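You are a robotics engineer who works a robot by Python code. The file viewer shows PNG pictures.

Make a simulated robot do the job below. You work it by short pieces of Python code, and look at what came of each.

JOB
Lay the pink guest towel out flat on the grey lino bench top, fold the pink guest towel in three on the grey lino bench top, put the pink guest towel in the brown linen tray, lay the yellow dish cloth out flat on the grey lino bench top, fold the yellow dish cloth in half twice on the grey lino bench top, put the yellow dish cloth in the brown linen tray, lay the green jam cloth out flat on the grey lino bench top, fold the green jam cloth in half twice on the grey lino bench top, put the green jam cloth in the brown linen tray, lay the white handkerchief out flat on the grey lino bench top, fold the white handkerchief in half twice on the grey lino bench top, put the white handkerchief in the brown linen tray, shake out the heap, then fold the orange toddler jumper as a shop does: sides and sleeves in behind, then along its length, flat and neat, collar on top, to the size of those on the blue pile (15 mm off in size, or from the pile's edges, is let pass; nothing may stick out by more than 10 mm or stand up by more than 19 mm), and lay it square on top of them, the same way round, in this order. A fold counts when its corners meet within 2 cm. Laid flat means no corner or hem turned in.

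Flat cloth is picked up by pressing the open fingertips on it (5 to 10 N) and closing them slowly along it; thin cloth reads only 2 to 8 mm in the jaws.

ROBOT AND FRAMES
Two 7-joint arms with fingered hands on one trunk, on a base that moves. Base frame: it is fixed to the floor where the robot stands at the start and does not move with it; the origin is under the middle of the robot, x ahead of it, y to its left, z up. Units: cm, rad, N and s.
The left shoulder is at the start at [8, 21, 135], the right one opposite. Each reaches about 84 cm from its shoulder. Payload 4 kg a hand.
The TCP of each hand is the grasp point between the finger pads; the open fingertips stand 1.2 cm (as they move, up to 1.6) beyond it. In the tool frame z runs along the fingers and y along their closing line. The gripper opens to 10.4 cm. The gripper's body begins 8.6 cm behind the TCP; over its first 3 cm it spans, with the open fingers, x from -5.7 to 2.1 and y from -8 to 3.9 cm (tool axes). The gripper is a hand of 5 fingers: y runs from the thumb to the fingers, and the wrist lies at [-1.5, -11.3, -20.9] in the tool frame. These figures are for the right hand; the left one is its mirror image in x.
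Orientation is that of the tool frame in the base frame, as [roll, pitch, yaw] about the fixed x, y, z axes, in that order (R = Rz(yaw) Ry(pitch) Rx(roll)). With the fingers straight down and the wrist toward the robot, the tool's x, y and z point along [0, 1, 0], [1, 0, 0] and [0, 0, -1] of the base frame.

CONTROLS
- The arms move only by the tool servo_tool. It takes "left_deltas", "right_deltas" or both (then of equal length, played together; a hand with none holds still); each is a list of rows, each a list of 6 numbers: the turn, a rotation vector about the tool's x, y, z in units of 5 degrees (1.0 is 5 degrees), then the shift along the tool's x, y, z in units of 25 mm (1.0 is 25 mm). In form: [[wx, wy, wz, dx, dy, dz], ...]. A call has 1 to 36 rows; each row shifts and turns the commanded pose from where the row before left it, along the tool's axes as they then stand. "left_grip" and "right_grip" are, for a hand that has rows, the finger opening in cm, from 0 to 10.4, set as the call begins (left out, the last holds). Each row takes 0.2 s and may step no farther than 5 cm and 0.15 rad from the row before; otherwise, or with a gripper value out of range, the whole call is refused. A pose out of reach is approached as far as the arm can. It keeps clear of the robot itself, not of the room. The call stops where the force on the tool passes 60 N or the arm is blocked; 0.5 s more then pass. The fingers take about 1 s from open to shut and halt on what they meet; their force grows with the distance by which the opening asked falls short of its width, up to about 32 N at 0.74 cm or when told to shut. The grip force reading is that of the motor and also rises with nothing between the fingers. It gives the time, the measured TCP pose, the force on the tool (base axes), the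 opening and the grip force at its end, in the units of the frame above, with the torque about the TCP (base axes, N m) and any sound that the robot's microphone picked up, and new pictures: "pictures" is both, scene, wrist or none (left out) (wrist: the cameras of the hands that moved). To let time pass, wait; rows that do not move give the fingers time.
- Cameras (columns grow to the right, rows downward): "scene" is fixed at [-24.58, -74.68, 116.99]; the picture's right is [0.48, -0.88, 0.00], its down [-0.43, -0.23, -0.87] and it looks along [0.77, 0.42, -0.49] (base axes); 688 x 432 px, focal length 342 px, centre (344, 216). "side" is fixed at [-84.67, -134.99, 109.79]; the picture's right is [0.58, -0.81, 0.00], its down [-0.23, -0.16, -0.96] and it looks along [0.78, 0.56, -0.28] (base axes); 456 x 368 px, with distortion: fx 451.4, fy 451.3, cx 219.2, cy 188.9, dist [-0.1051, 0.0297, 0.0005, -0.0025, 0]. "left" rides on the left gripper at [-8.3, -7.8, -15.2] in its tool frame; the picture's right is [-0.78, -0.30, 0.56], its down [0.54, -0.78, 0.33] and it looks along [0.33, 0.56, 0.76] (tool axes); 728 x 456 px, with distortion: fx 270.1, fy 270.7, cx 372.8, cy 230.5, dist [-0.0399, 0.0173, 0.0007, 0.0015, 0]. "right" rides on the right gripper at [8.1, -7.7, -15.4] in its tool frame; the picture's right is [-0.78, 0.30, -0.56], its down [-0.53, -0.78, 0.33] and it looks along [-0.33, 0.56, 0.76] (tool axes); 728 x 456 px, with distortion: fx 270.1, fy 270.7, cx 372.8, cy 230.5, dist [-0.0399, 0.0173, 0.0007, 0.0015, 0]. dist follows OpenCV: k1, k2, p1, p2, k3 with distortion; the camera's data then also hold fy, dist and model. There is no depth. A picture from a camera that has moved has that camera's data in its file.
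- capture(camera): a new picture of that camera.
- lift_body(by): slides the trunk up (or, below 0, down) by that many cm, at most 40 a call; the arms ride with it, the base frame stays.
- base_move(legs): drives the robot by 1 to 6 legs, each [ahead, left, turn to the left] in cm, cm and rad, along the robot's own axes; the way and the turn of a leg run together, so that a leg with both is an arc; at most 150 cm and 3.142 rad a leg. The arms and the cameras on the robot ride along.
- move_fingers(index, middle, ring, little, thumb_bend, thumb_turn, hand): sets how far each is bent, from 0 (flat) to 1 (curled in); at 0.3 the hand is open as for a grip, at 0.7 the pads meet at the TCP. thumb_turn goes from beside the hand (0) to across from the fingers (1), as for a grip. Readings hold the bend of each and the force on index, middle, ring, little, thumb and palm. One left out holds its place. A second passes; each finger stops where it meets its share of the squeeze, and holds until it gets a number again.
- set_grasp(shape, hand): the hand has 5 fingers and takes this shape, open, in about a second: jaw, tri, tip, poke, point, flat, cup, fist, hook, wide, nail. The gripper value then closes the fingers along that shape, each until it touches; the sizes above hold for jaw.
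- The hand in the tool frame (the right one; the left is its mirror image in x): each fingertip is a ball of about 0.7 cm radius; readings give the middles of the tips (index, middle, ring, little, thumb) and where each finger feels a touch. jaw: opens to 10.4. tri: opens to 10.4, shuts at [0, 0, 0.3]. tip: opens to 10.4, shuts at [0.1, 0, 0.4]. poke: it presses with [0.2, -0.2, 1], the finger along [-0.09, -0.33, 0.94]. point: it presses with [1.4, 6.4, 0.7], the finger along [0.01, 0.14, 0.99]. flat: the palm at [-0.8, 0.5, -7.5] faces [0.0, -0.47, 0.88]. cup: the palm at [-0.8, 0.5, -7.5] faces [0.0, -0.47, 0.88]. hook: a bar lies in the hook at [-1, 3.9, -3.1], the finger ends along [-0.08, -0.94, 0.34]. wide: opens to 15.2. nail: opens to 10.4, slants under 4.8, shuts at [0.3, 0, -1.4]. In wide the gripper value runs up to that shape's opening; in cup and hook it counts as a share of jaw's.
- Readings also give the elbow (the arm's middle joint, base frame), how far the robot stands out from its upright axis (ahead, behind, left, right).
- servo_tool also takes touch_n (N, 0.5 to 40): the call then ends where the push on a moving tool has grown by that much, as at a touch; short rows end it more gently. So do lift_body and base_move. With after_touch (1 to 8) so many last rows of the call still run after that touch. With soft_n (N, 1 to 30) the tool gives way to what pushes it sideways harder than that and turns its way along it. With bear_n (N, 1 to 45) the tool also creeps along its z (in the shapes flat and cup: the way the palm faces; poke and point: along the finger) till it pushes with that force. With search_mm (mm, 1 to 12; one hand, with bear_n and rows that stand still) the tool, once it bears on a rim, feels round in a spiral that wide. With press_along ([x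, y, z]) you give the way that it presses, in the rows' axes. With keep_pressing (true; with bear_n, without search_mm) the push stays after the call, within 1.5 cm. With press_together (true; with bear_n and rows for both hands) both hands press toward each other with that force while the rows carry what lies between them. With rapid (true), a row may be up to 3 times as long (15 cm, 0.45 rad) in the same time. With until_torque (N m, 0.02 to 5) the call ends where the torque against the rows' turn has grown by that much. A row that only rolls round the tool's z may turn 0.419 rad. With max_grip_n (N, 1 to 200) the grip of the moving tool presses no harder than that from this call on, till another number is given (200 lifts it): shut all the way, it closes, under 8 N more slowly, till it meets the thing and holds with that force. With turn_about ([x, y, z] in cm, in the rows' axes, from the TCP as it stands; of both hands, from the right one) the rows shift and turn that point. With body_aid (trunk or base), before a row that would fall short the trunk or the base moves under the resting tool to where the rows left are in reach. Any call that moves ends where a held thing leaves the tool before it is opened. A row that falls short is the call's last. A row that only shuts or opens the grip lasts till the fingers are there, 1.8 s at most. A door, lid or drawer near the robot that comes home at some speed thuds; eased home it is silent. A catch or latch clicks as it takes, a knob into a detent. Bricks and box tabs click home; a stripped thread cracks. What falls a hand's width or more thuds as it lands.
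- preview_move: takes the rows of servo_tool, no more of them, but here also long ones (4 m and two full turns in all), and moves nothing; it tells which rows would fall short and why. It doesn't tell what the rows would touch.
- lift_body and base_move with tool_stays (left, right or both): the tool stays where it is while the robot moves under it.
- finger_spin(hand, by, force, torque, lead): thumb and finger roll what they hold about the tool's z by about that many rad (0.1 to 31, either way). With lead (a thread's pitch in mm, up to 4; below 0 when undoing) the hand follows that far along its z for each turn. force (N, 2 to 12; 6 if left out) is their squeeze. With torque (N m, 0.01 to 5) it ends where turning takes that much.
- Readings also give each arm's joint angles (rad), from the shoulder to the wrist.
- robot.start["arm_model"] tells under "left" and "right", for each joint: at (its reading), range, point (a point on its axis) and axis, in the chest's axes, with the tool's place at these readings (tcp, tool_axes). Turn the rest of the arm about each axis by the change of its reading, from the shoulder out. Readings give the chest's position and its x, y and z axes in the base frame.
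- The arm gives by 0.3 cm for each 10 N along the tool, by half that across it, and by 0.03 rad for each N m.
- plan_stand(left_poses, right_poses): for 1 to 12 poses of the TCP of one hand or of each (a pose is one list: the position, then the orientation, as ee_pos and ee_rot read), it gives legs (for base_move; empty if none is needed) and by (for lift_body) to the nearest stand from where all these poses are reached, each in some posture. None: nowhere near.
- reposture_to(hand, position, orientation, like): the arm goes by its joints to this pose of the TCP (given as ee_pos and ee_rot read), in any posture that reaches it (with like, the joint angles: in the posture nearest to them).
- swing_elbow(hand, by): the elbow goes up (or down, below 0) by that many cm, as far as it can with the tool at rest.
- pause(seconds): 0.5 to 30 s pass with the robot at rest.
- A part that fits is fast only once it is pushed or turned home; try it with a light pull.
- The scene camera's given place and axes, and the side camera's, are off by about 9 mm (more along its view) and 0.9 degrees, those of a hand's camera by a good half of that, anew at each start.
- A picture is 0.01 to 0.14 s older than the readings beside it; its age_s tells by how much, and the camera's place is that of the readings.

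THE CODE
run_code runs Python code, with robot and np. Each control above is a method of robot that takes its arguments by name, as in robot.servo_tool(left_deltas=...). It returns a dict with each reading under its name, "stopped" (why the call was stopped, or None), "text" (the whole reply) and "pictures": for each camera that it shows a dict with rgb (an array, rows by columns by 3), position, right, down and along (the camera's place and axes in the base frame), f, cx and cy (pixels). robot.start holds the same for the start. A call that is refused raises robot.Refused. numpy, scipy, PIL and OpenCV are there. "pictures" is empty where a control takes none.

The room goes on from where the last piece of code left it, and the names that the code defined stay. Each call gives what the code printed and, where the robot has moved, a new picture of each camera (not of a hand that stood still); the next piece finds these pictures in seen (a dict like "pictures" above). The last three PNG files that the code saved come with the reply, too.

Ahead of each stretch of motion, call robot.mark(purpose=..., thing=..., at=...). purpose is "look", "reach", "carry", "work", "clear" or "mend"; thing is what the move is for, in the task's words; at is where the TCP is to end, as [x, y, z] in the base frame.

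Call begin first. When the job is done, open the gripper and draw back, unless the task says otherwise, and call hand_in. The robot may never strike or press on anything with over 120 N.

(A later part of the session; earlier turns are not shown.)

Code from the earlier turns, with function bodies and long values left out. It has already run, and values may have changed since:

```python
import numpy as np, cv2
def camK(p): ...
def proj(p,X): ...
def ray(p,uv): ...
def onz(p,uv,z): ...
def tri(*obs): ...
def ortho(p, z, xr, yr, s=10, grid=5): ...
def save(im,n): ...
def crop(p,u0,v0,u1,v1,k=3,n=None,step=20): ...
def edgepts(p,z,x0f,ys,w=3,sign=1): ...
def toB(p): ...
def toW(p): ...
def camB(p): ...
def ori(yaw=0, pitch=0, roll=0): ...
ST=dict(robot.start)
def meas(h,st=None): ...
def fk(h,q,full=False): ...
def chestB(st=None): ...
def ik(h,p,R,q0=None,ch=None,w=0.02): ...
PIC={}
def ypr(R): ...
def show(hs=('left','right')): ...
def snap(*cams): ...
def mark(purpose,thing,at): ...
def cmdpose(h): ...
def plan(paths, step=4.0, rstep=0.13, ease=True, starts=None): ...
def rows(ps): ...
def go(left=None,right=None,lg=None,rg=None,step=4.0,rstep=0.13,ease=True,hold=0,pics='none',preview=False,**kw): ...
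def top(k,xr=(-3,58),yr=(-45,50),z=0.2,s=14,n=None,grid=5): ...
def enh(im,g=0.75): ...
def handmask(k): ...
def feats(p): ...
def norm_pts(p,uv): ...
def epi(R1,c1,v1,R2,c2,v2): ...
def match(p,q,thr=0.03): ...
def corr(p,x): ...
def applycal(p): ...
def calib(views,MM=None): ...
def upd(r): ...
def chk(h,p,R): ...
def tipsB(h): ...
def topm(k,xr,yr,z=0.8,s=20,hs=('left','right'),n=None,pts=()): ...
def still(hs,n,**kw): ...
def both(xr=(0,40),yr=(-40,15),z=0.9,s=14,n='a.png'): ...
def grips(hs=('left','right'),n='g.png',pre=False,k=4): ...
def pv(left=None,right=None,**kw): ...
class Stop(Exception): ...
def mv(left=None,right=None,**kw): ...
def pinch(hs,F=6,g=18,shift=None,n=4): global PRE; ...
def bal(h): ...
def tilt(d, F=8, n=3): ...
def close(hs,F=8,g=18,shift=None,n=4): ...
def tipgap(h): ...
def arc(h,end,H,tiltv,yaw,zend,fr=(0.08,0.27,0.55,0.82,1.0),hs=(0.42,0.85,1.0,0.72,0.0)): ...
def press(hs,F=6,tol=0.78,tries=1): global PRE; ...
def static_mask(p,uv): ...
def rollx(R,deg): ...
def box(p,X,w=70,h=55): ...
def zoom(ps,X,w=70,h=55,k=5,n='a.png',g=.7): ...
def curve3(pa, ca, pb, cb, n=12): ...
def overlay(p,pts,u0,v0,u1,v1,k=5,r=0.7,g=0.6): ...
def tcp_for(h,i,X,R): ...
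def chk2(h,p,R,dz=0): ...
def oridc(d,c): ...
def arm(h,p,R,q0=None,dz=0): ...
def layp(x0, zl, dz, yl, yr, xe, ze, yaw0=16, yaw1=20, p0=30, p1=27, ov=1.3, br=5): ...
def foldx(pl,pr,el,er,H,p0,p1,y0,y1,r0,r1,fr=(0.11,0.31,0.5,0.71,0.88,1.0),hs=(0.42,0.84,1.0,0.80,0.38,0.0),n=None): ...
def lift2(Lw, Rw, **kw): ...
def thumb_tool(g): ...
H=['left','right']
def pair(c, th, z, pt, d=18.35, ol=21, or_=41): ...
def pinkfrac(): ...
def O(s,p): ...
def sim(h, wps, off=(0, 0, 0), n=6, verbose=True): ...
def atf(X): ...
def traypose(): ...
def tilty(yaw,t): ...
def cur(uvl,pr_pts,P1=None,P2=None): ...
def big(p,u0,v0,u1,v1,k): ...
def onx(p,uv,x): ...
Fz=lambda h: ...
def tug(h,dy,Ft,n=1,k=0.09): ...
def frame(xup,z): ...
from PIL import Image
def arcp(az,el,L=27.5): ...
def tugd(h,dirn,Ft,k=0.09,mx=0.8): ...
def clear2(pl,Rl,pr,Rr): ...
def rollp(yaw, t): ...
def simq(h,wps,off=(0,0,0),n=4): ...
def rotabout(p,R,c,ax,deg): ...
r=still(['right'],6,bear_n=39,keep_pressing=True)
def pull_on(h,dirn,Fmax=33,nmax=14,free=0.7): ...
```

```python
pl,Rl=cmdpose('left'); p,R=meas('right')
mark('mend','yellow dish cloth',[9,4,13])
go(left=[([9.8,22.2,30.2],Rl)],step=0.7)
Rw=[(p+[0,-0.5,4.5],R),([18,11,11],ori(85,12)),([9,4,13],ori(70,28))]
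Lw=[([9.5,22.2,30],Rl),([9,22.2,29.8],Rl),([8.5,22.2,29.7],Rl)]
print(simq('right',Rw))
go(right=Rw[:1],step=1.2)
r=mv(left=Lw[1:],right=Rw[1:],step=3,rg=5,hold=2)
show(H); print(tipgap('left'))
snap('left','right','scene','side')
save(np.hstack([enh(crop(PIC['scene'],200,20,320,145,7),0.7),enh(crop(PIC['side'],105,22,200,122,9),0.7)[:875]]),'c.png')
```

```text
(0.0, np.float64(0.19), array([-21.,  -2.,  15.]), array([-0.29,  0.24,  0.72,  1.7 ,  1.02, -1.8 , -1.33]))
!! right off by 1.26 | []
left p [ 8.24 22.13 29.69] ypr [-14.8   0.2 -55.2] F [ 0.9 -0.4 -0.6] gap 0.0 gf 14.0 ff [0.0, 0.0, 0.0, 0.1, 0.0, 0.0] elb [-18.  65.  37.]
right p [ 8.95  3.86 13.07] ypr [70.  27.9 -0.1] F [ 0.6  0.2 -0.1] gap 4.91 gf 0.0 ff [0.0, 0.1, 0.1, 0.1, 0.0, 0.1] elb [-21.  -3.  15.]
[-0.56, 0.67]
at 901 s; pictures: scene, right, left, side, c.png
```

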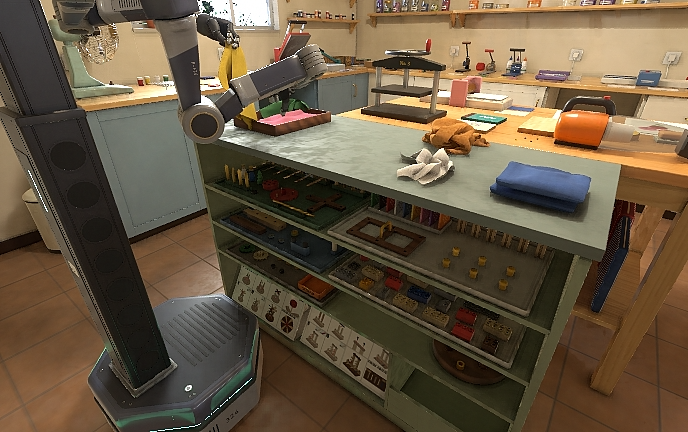

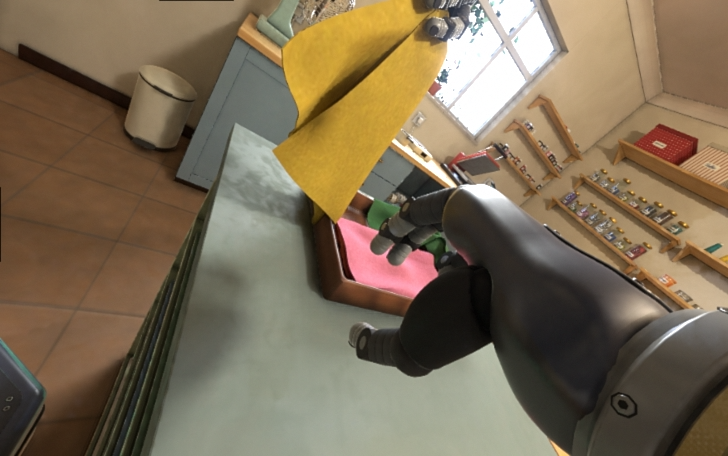

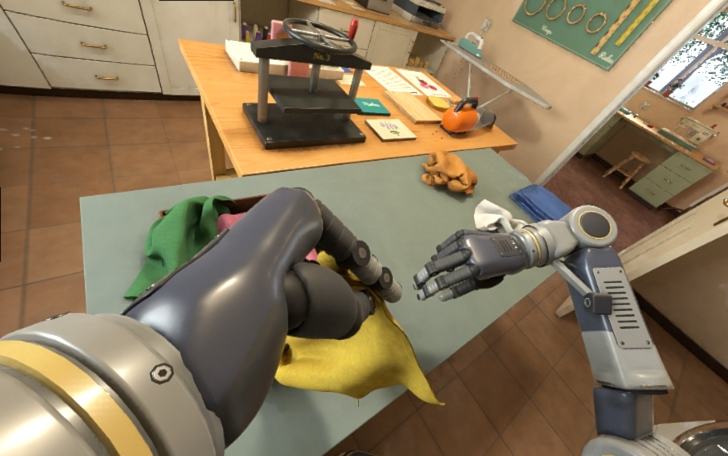

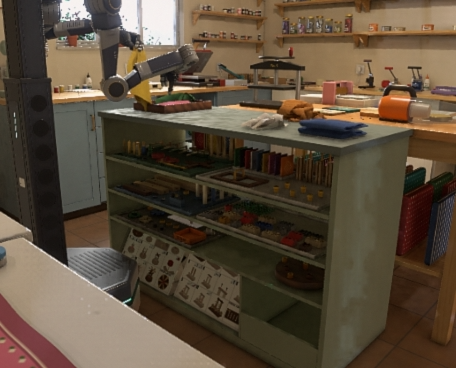

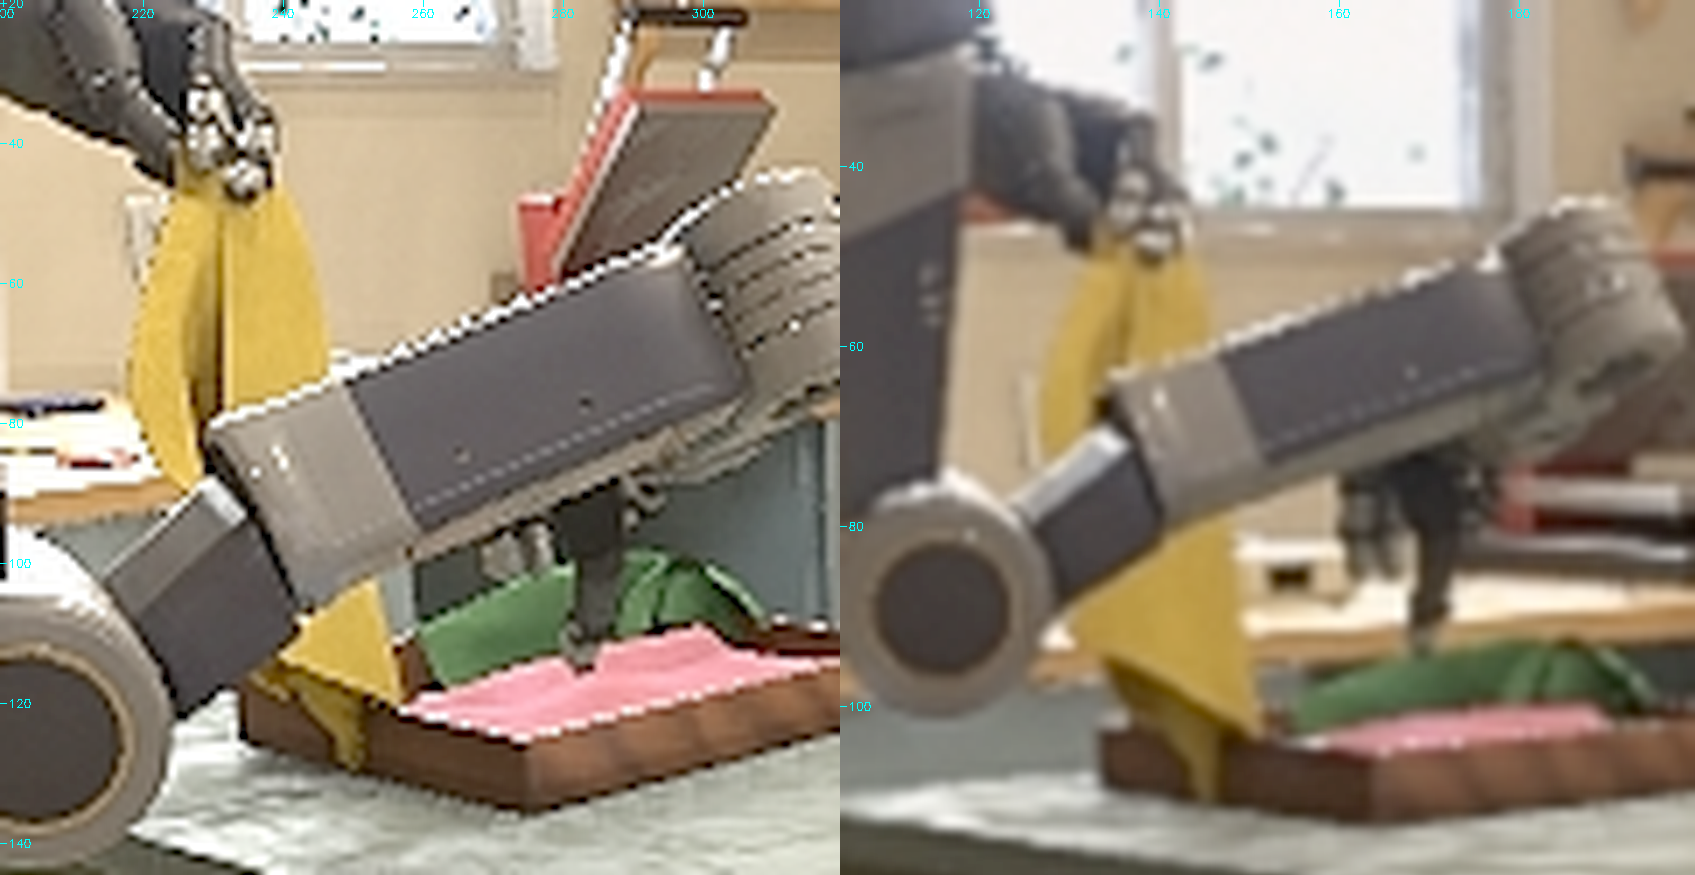

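```python
Pl,Pr,Ps,Pd=PIC['left'],PIC['right'],PIC['scene'],PIC['side']
print('tip1',tri((Pr,(273,151)),(Pd,(129.5,91))),tri((Pr,(273,151)),(Pl,(359,408))),tri((Pr,(273,151)),(Pl,(444,404))))
print('tip2',tri((Pr,(282,49)),(Pl,(444,404))),tri((Pr,(282,49)),(Pl,(359,408))))
print('low',tri((Pr,(333,222)),(Ps,(257,120))))
save(enh(crop(Pr,250,0,480,250,5),0.7),'a.png')
save(enh(crop(Pl,260,230,470,430,5),0.7),'b.png')
```

```text
tip1 (array([ 3.32664078, 22.73510796,  9.34907543]), [0.32, 0.32]) (array([ 2.51800166, 21.20644333, 10.35929381]), [0.24, 0.24]) (array([-0.8045668 , 13.44387857, 14.1528004 ]), [1.73, 1.73])
tip2 (array([-1.33762072, 17.04732067, 19.59458045]), [0.12, 0.12]) (array([ 1.02663578, 24.00612496, 18.5719761 ]), [1.53, 1.53])
low (array([16.32940985, 24.27117108,  2.84235031]), [0.33, 0.33])
at 901 s; pictures: a.png, b.png
```

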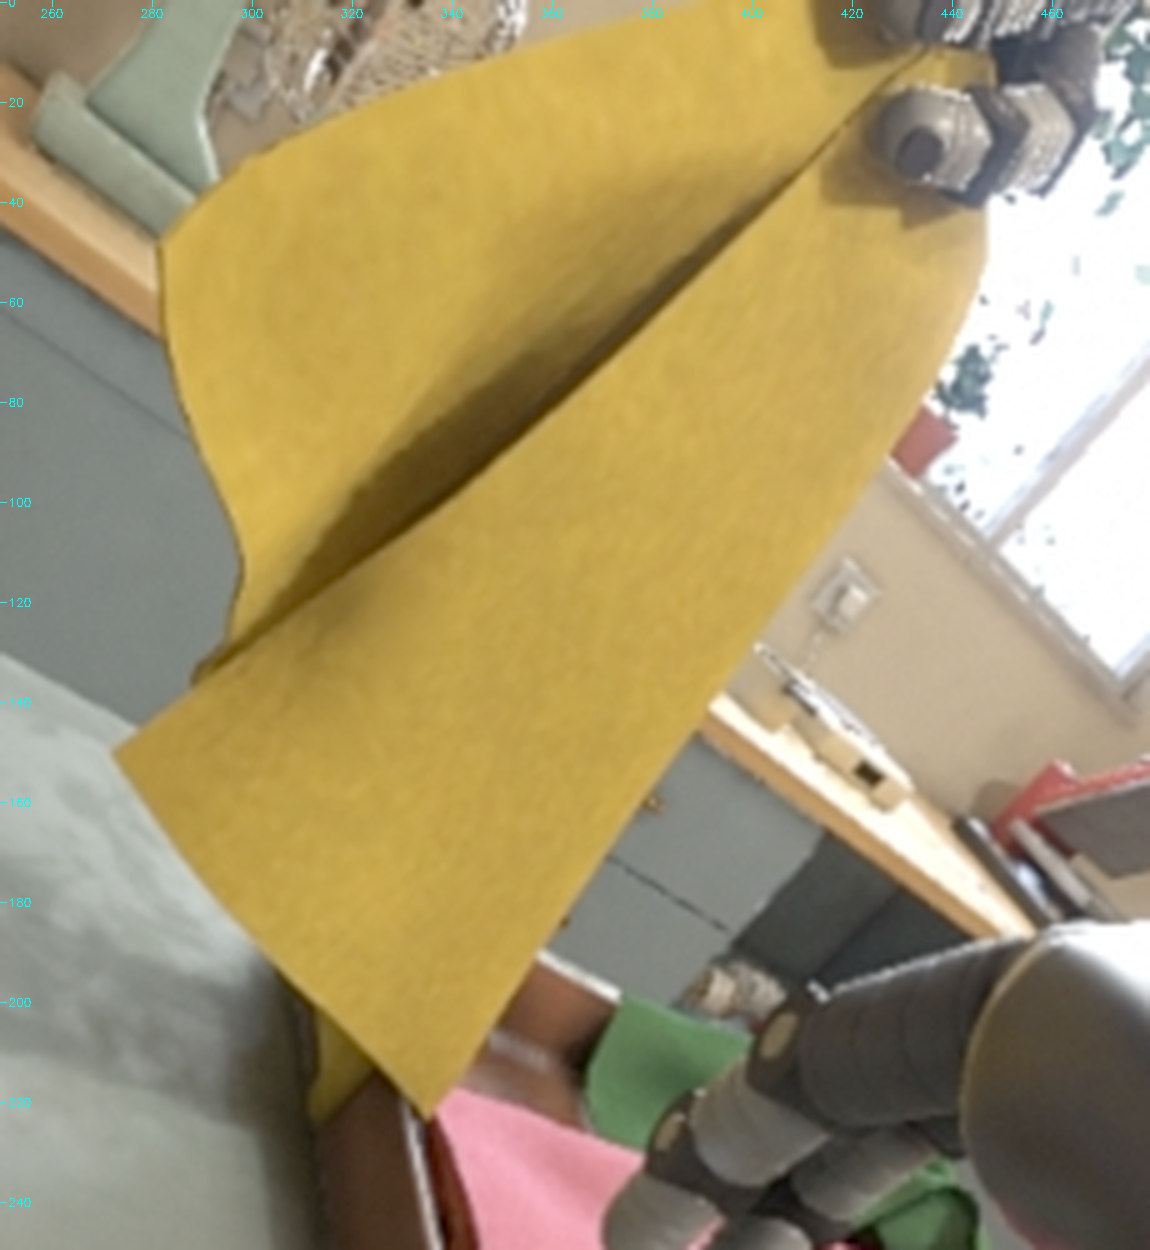

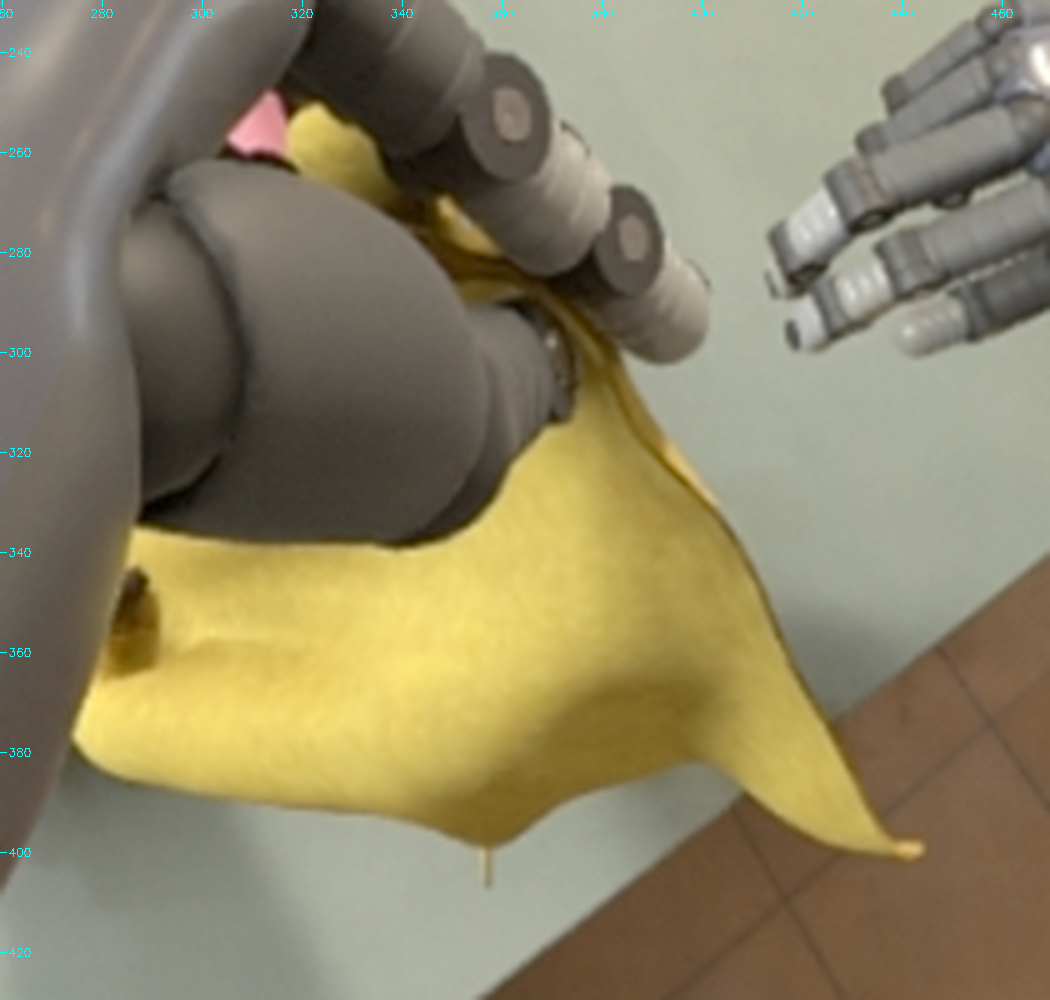

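```python
def rollr(yaw,t): return rollp(yaw,-t)
RL=rollp(8,52); RR=rollr(-32,48); print(RR.round(2))
Lw=[([12,23,29.6],rollp(-3,54)),([15.5,24,29.5],RL)]
Rw=[([7,4,17],tilty(30,30)),([6,6.5,23],RR)]
print(simq('left',Lw),simq('right',Rw+[([10.5,17,20],RR)]),clear2(Lw[-1][0],RL,[10.5,17,20],RR))
mark('mend','yellow dish cloth',[10,17,20])
r=mv(left=Lw,right=Rw,step=2.2,hold=3,rg=5)
show(H); print(tipgap('left'))
snap('left','right','scene','side')
save(np.hstack([enh(crop(PIC['scene'],200,20,320,145,7),0.7),enh(crop(PIC['side'],105,22,200,122,9),0.7)[:875]]),'c.png')
```

```text
[[ 0.35  0.85  0.39]
 [ 0.57 -0.53  0.63]
 [ 0.74  0.   -0.67]]
(0.0, np.float64(0.53), array([-15.,  64.,  38.]), array([ 1.14,  1.34, -1.57,  2.04,  1.04, -0.65,  1.5 ])) (0.0, np.float64(0.11), array([-26.,  -6.,  15.]), array([-0.29,  0.04, -0.38,  2.12, -0.4 , -1.23,  1.48])) (np.float64(9.216005617976295), 0, 0)
left p [15.63 23.86 29.58] ypr [  7.7   0.2 -52. ] F [ 0.1 -0.7 -1.1] gap 0.0 gf 13.7 ff [0.1, 0.0, 0.0, 0.0, 0.0, 0.0] elb [-15.  64.  39.]
right p [ 6.05  6.43 23.04] ypr [-32.1  -0.1  47.8] F [-0.8  0.2  0.2] gap 4.91 gf 0.1 ff [0.0, 0.1, 0.0, 0.0, 0.0, 0.0] elb [-34.  -7.  16.]
[-0.56, 0.67]
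at 907 s; pictures: scene, right, left, side, c.png
```

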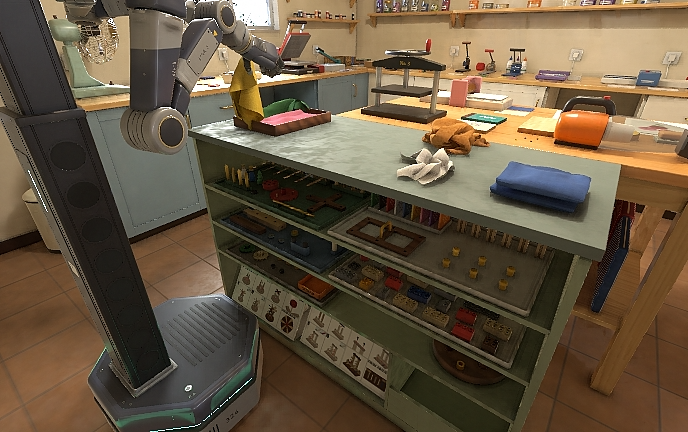

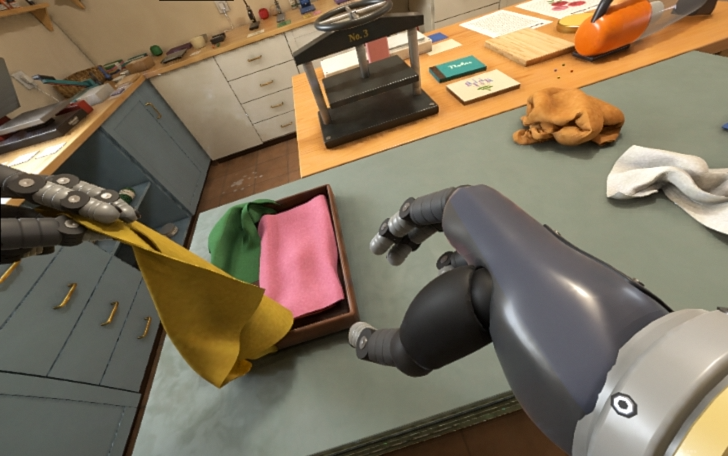

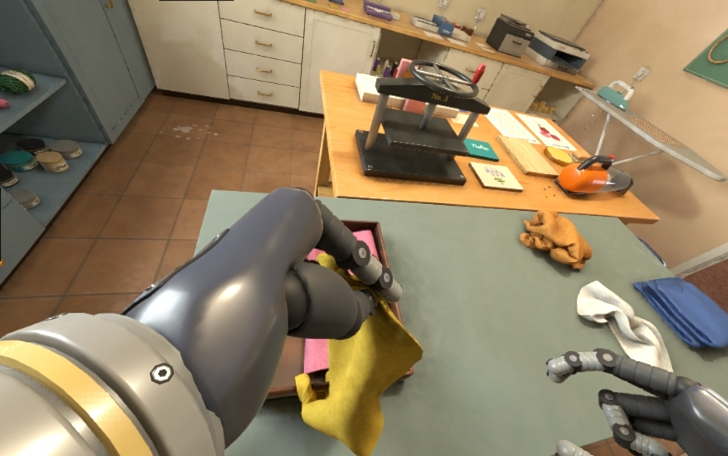

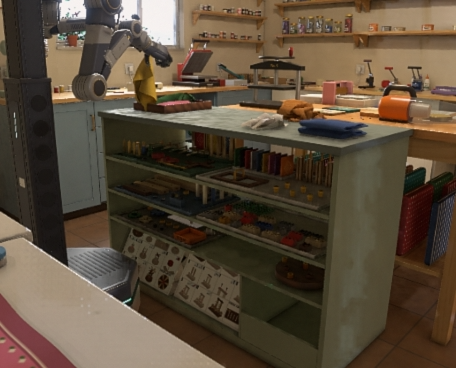

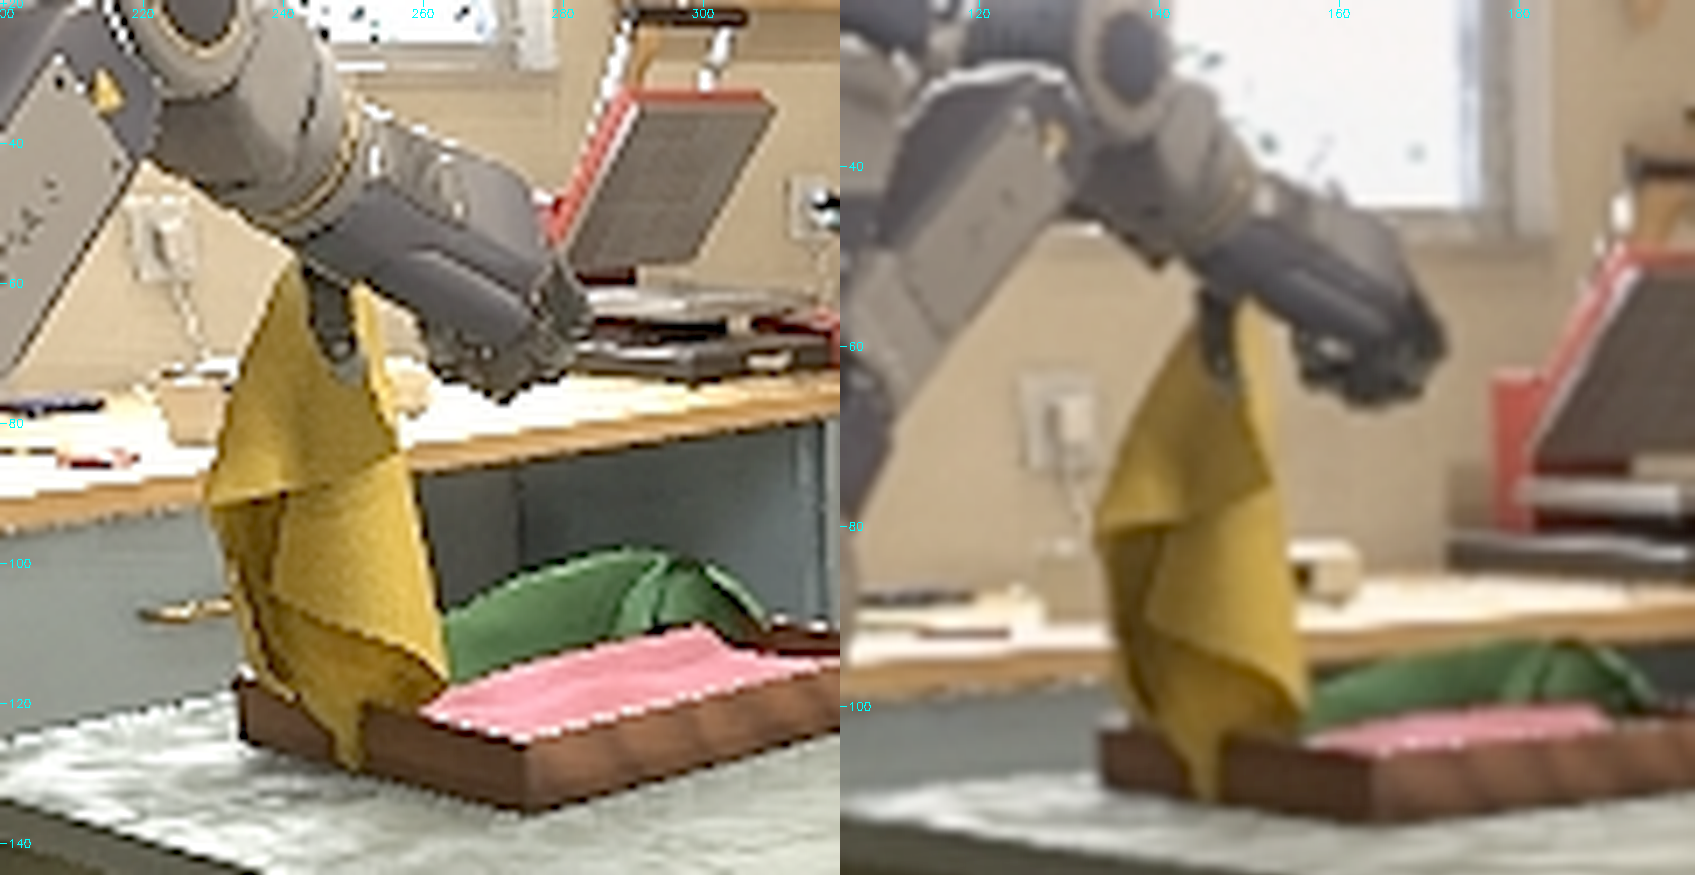

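```python
Pl,Pr,Ps,Pd=PIC['left'],PIC['right'],PIC['scene'],PIC['side']
print('B',tri((Pr,(264,290)),(Pl,(423,352))),tri((Pr,(264,290)),(Ps,(256.2,84.5))))
print('E',tri((Pr,(241,335)),(Pl,(380,398))))
print('fold',tri((Pr,(294,318)),(Ps,(263.5,116))))
print('D',tri((Pr,(238,352)),(Ps,(237,104))))
save(enh(crop(Pr,110,200,320,400,6),0.6),'a.png')
save(enh(crop(Pl,280,240,440,456,5),0.6),'b.png')
```

```text
B (array([12.5062619 , 17.05847097, 19.1517535 ]), [0.66, 0.66]) (array([14.26274744, 19.22024253, 15.61423868]), [0.12, 0.12])
E (array([ 9.95323857, 21.16412404, 16.128136  ]), [0.22, 0.22])
fold (array([16.2762465 , 20.39595637,  4.63947307]), [0.34, 0.34])
D (array([11.26898263, 26.51956952,  8.91261366]), [0.45, 0.45])
at 907 s; pictures: a.png, b.png
```

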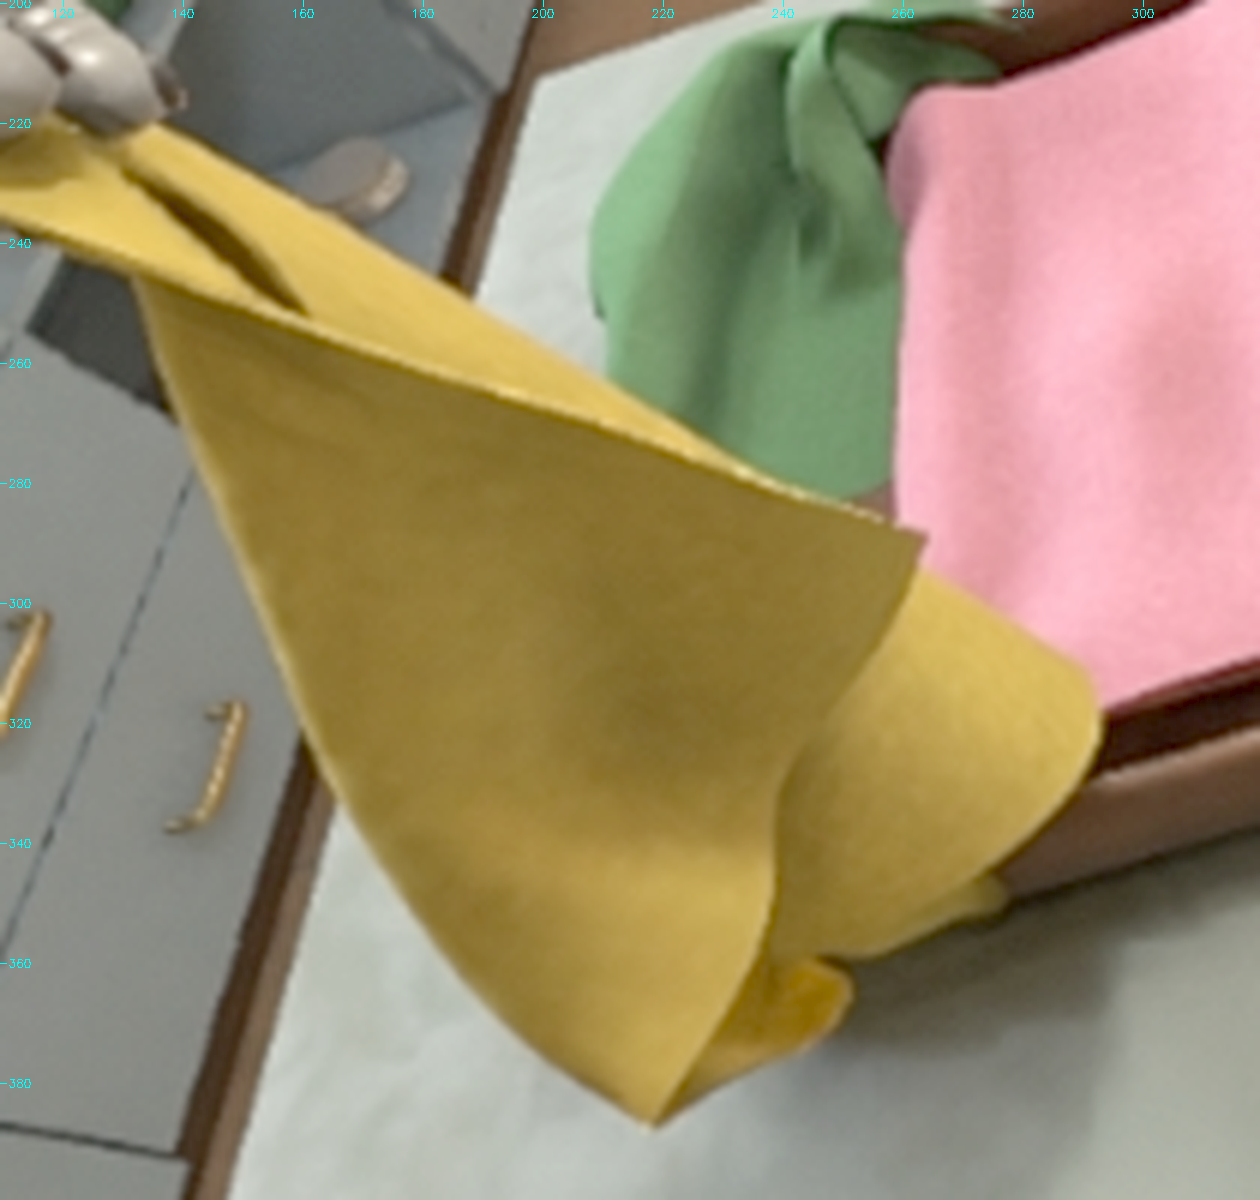

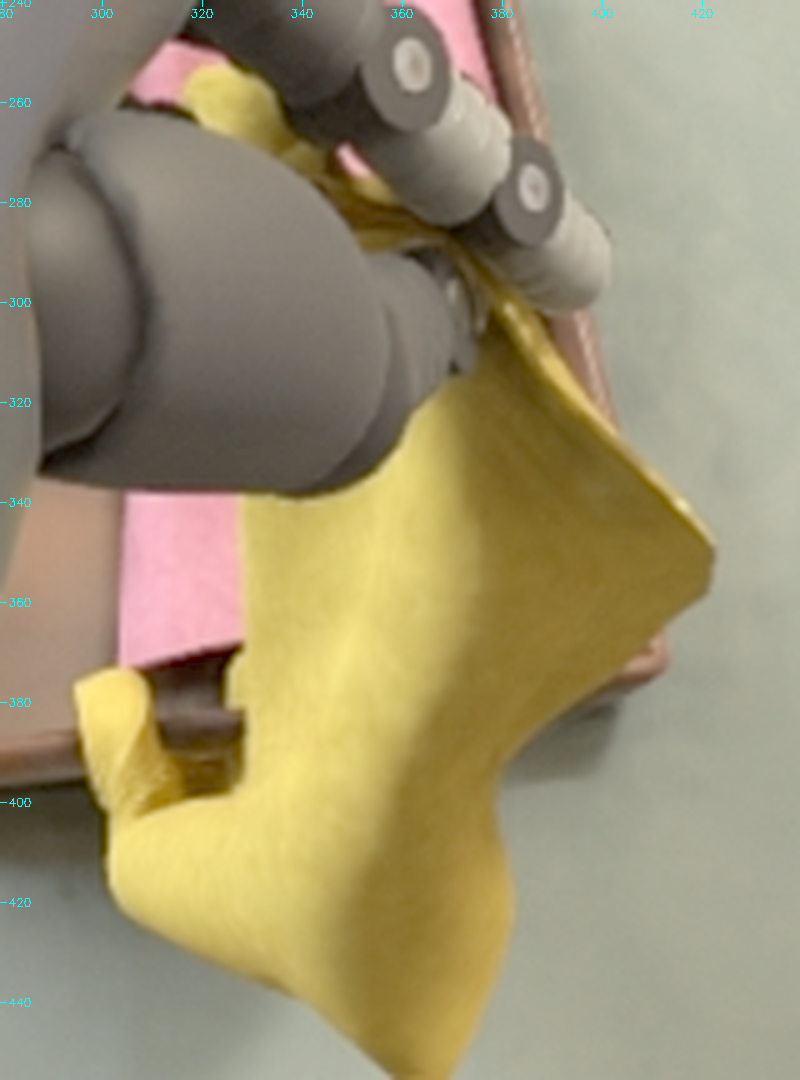

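```python
RL=rollp(-28,54); RR=rollr(-10,48)
Lw=[([13.5,24,29.6],RL)]; Rw=[([8,6,23],RR)]
print(simq('left',Lw),simq('right',Rw+[([10,18,18],RR)]))
r=mv(left=Lw,right=Rw,step=2.2,rstep=0.09,hold=3)
show(H); print(tipgap('left'))
snap('left','right','scene','side')
save(np.hstack([enh(crop(PIC['scene'],200,20,320,145,7),0.7),enh(crop(PIC['side'],105,22,200,122,9),0.7)[:875]]),'c.png')
```

```text
(0.0, np.float64(0.63), array([-12.,  61.,  33.]), array([ 0.99,  1.19, -1.34,  1.6 ,  1.99, -1.05,  0.23])) (0.0, np.float64(0.15), array([-28.,  -6.,  15.]), array([-0.28,  0.01, -0.1 ,  2.06,  0.21, -1.08,  0.85]))
left p [13.49 23.88 29.64] ypr [-27.7  -0.1 -54. ] F [ 0.   0.5 -0.6] gap 0.0 gf 13.8 ff [0.0, 0.0, 0.1, 0.0, 0.0, 0.0] elb [-13.  62.  36.]
right p [ 8.2   6.18 22.92] ypr [-9.9  0.2 48.2] F [-0.   0.3 -0.4] gap 4.91 gf 0.1 ff [0.0, 0.0, 0.0, 0.1, 0.0, 0.1] elb [-28.  -5.  15.]
[-0.56, 0.67]
at 910 s; pictures: scene, right, left, side, c.png
```

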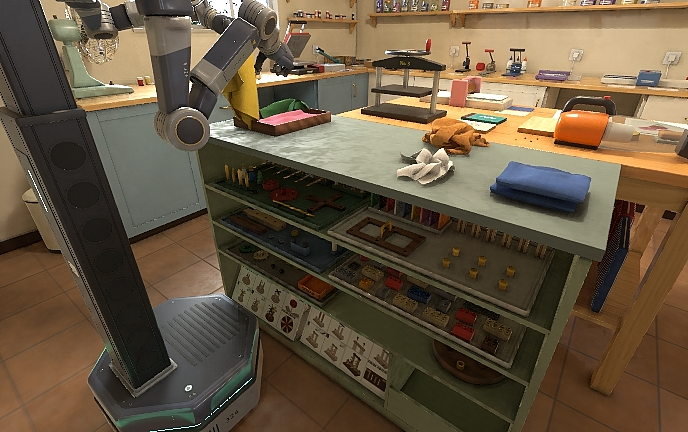

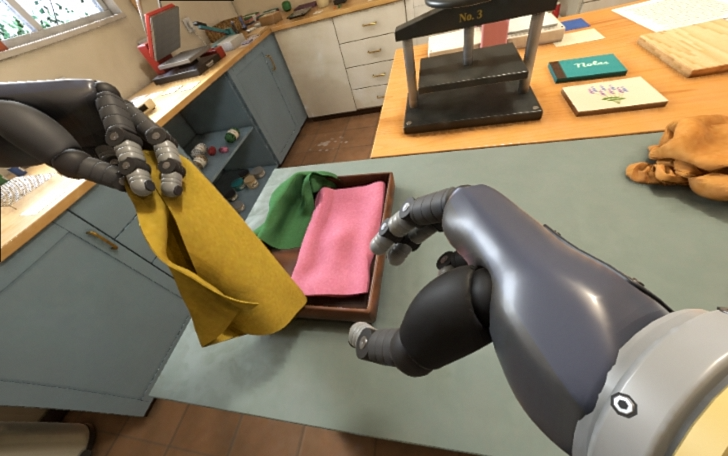

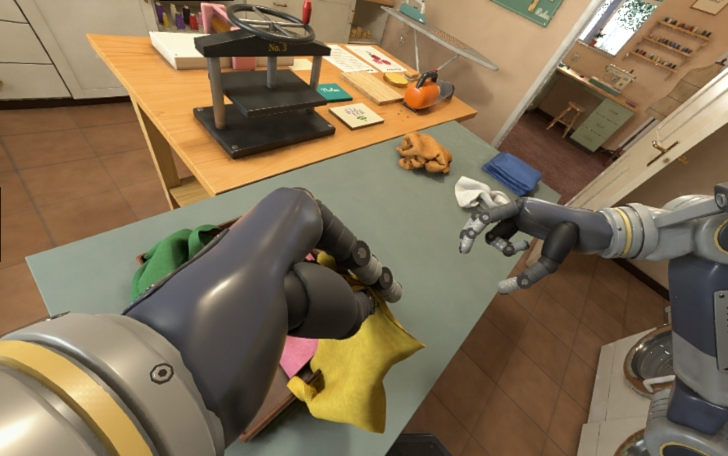

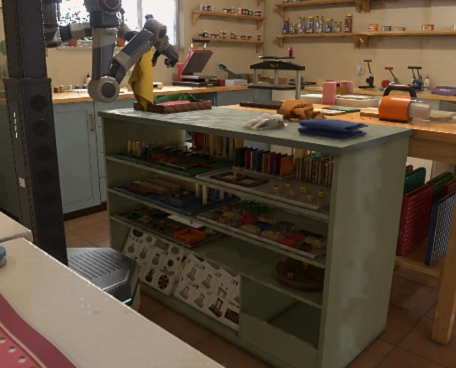

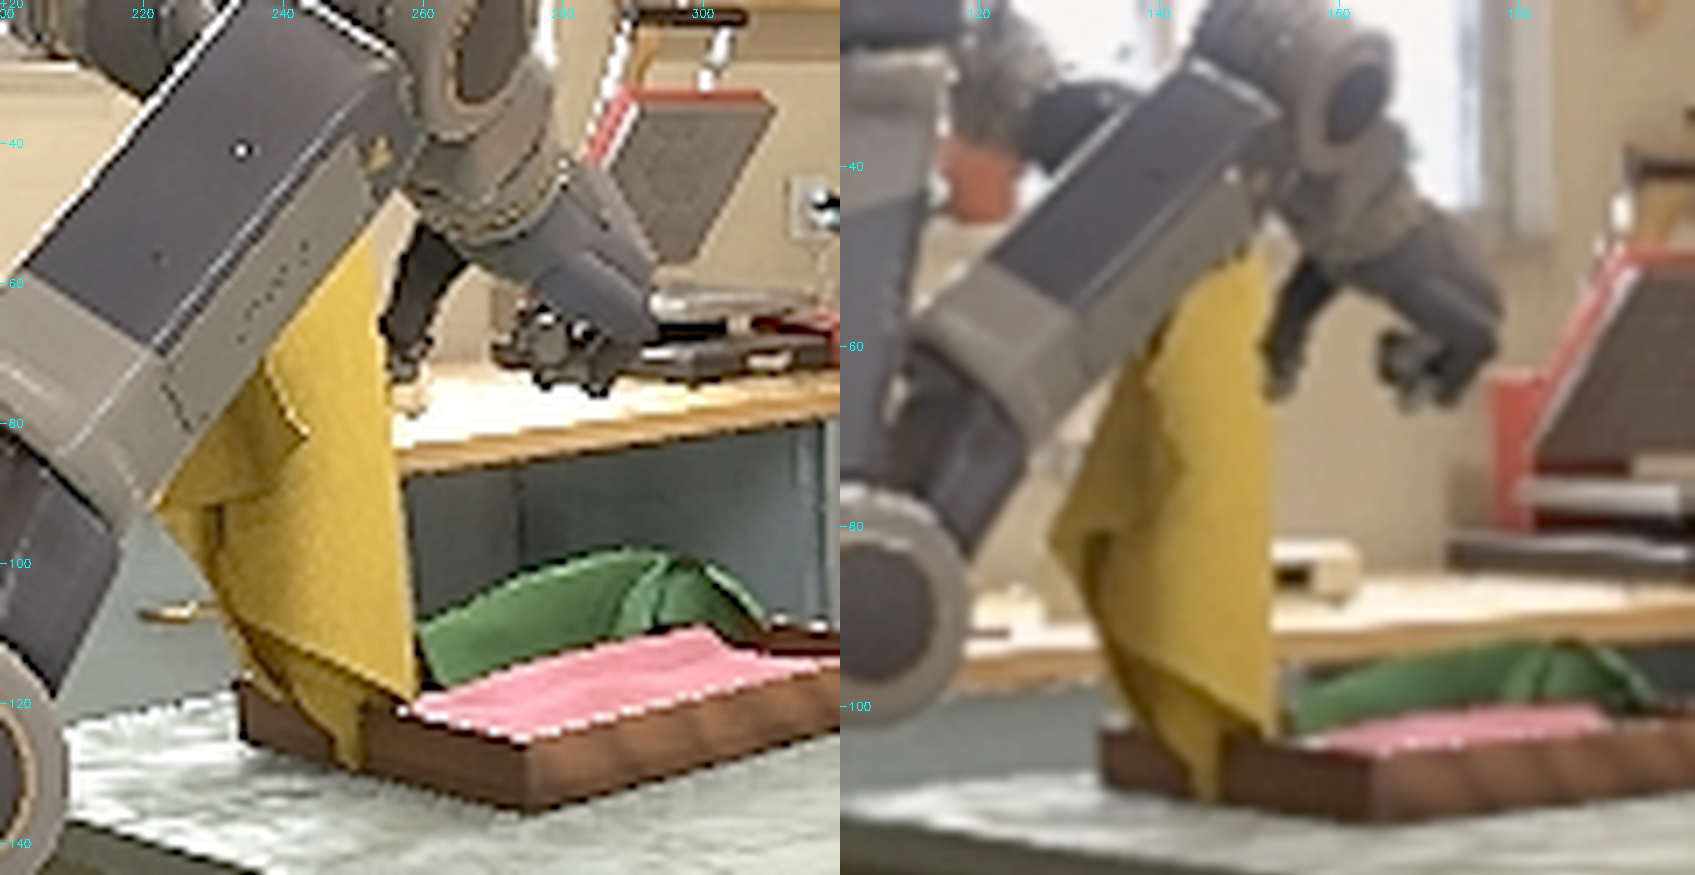

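```python
Pl,Pr,Ps,Pd=PIC['left'],PIC['right'],PIC['scene'],PIC['side']
print('B',tri((Pr,(259,303.5)),(Pl,(426,346))),tri((Pr,(259,303.5)),(Ps,(243.2,82))))
print('K',tri((Pr,(202,347)),(Pl,(383,433))))
save(enh(crop(Pr,110,160,320,360,6),0.6),'a.png')
save(enh(crop(Pl,280,240,440,456,5),0.6),'b.png')
```

```text
B (array([ 7.6007408 , 18.07263953, 19.30697484]), [0.39, 0.39]) (array([ 9.1370488 , 19.76710701, 16.88229082]), [0.21, 0.21])
K (array([ 4.82814444, 25.90185759, 15.27715617]), [0.1, 0.1])
at 910 s; pictures: a.png, b.png
```

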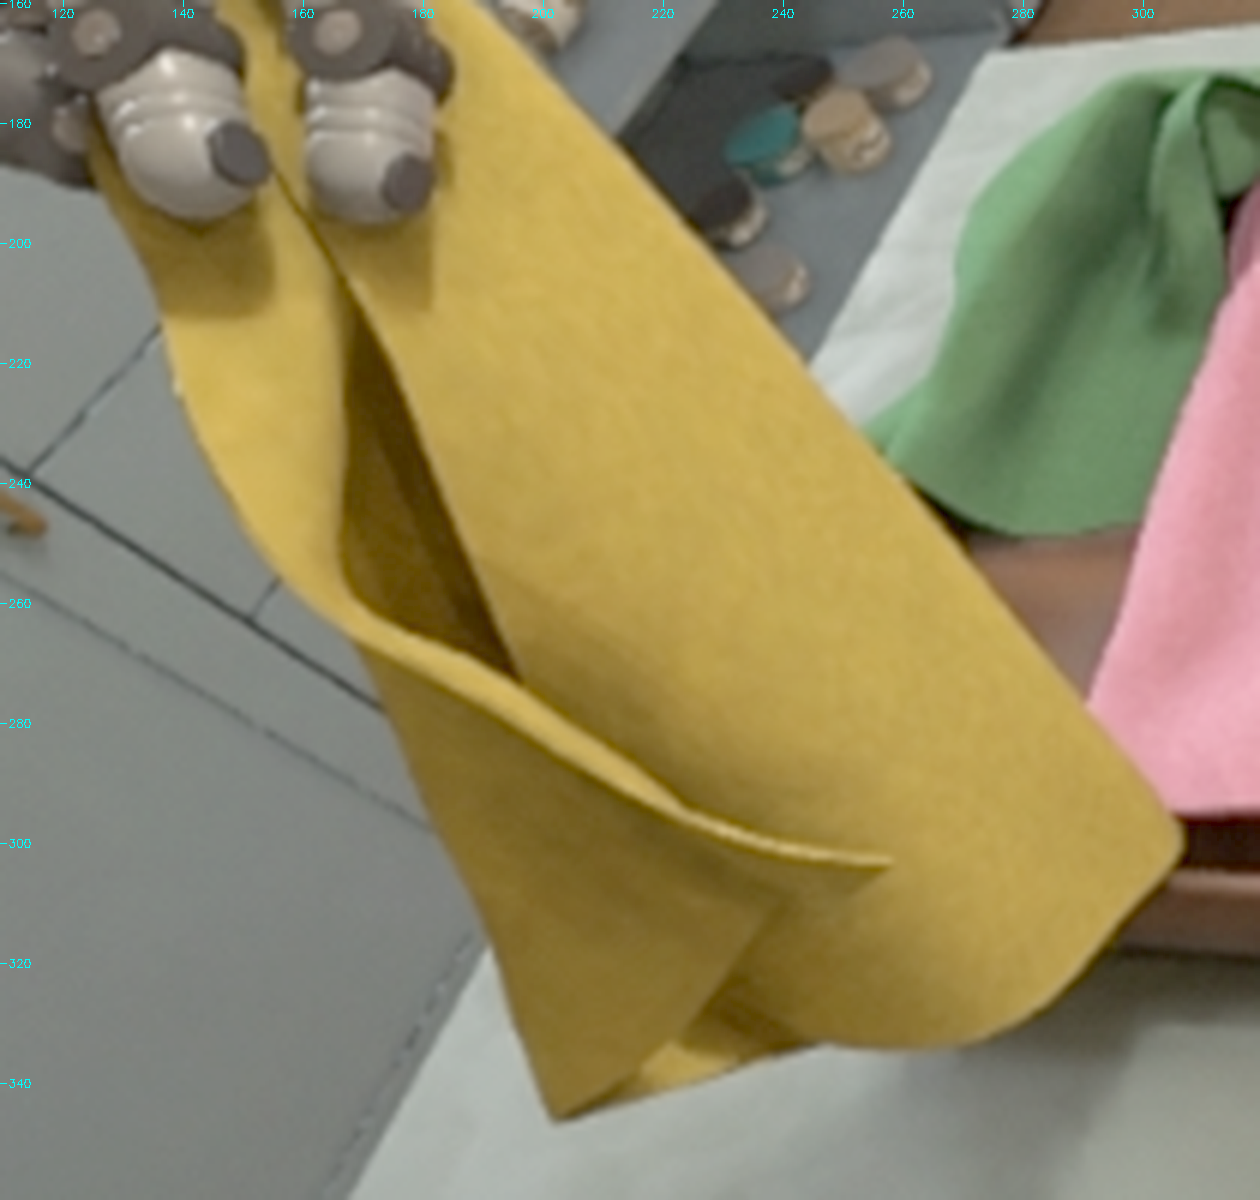

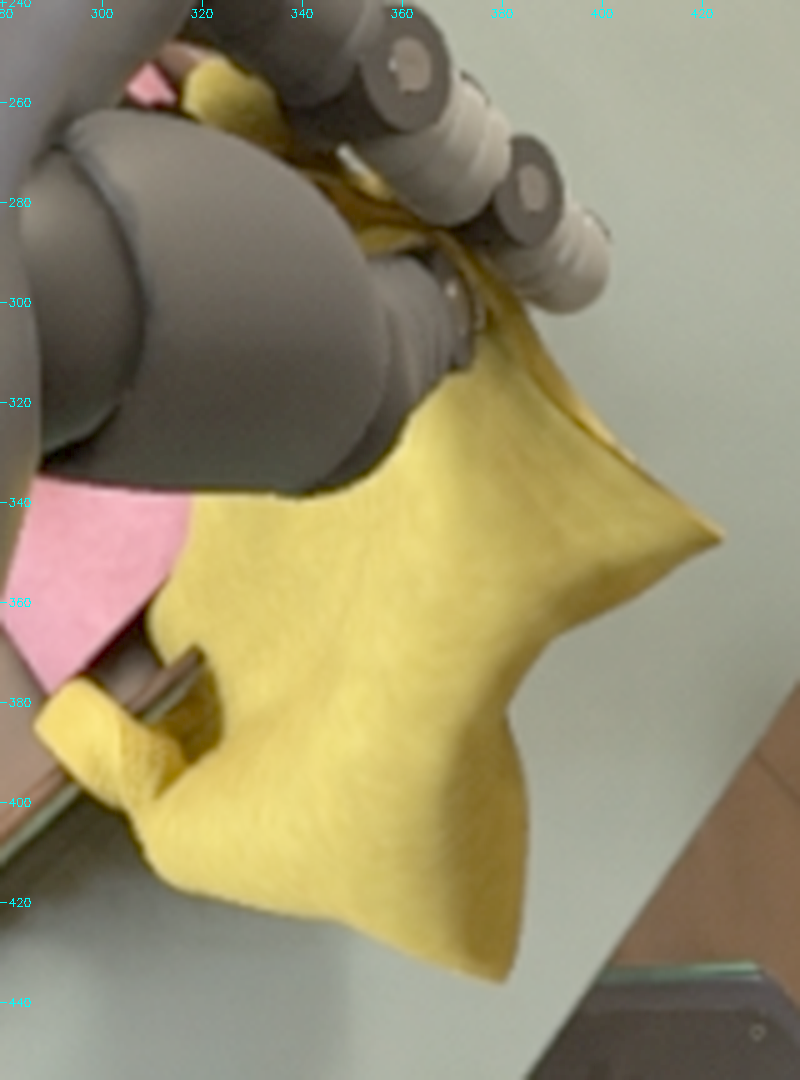

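```python
eR=[(126,190),(138,220),(146,240),(157,256),(170,266),(200,283),(230,298),(245,302),(259,303.5)]
print(curve3(Pl,[(385,311),(393,322),(402,329),(424.5,347)],Pr,eR,6).round(1))
print(curve3(Ps,[(237,70),(240,76),(243.2,82)],Pr,eR,3).round(1))
lo=[(259,303.5),(238,311),(222,333),(215,339),(202,347)]
print(curve3(Ps,[(243.2,82),(238,85),(237,90),(230,91.5),(222.5,92)],Pr,lo,5).round(1))
for q in([7.6,18.07,19.3],[9.1,19.8,16.9],[4.83,25.9,15.28]): print(q,proj(Ps,np.array(q)).round(1),proj(Pd,np.array(q)).round(1),proj(Pl,np.array(q)).round(1))
save(np.hstack([enh(big(Ps,215,60,265,110,18),0.6),enh(big(Pd,122,55,160,93,24),0.6)[:900]]),'a.png')
```

```text
[[12.  25.2 29.9]
 [11.3 24.9 29.3]
 [10.6 24.5 28.7]
 [ 9.9 24.1 28.1]
 [ 9.1 23.5 27.4]
 [ 8.2 22.6 26. ]]
[[ 7.8 20.  20.5]
 [ 8.3 19.5 18.7]
 [ 9.1 19.8 16.9]]
[[ 9.1 19.8 16.9]
 [ 9.  22.2 15.6]
 [ 9.4 24.5 13.8]
 [ 7.6 25.6 13.6]
 [ 5.9 26.7 13.5]]
[7.6, 18.07, 19.3] [240.9  74.7] [142.2  67.4] [424.3 342.3]
[9.1, 19.8, 16.9] [242.4  81.8] [142.8  72.8] [395.8 349.7]
[4.83, 25.9, 15.28] [220.4  87. ] [126.9  76.5] [383.6 434.1]
at 910 s; pictures: a.png
```

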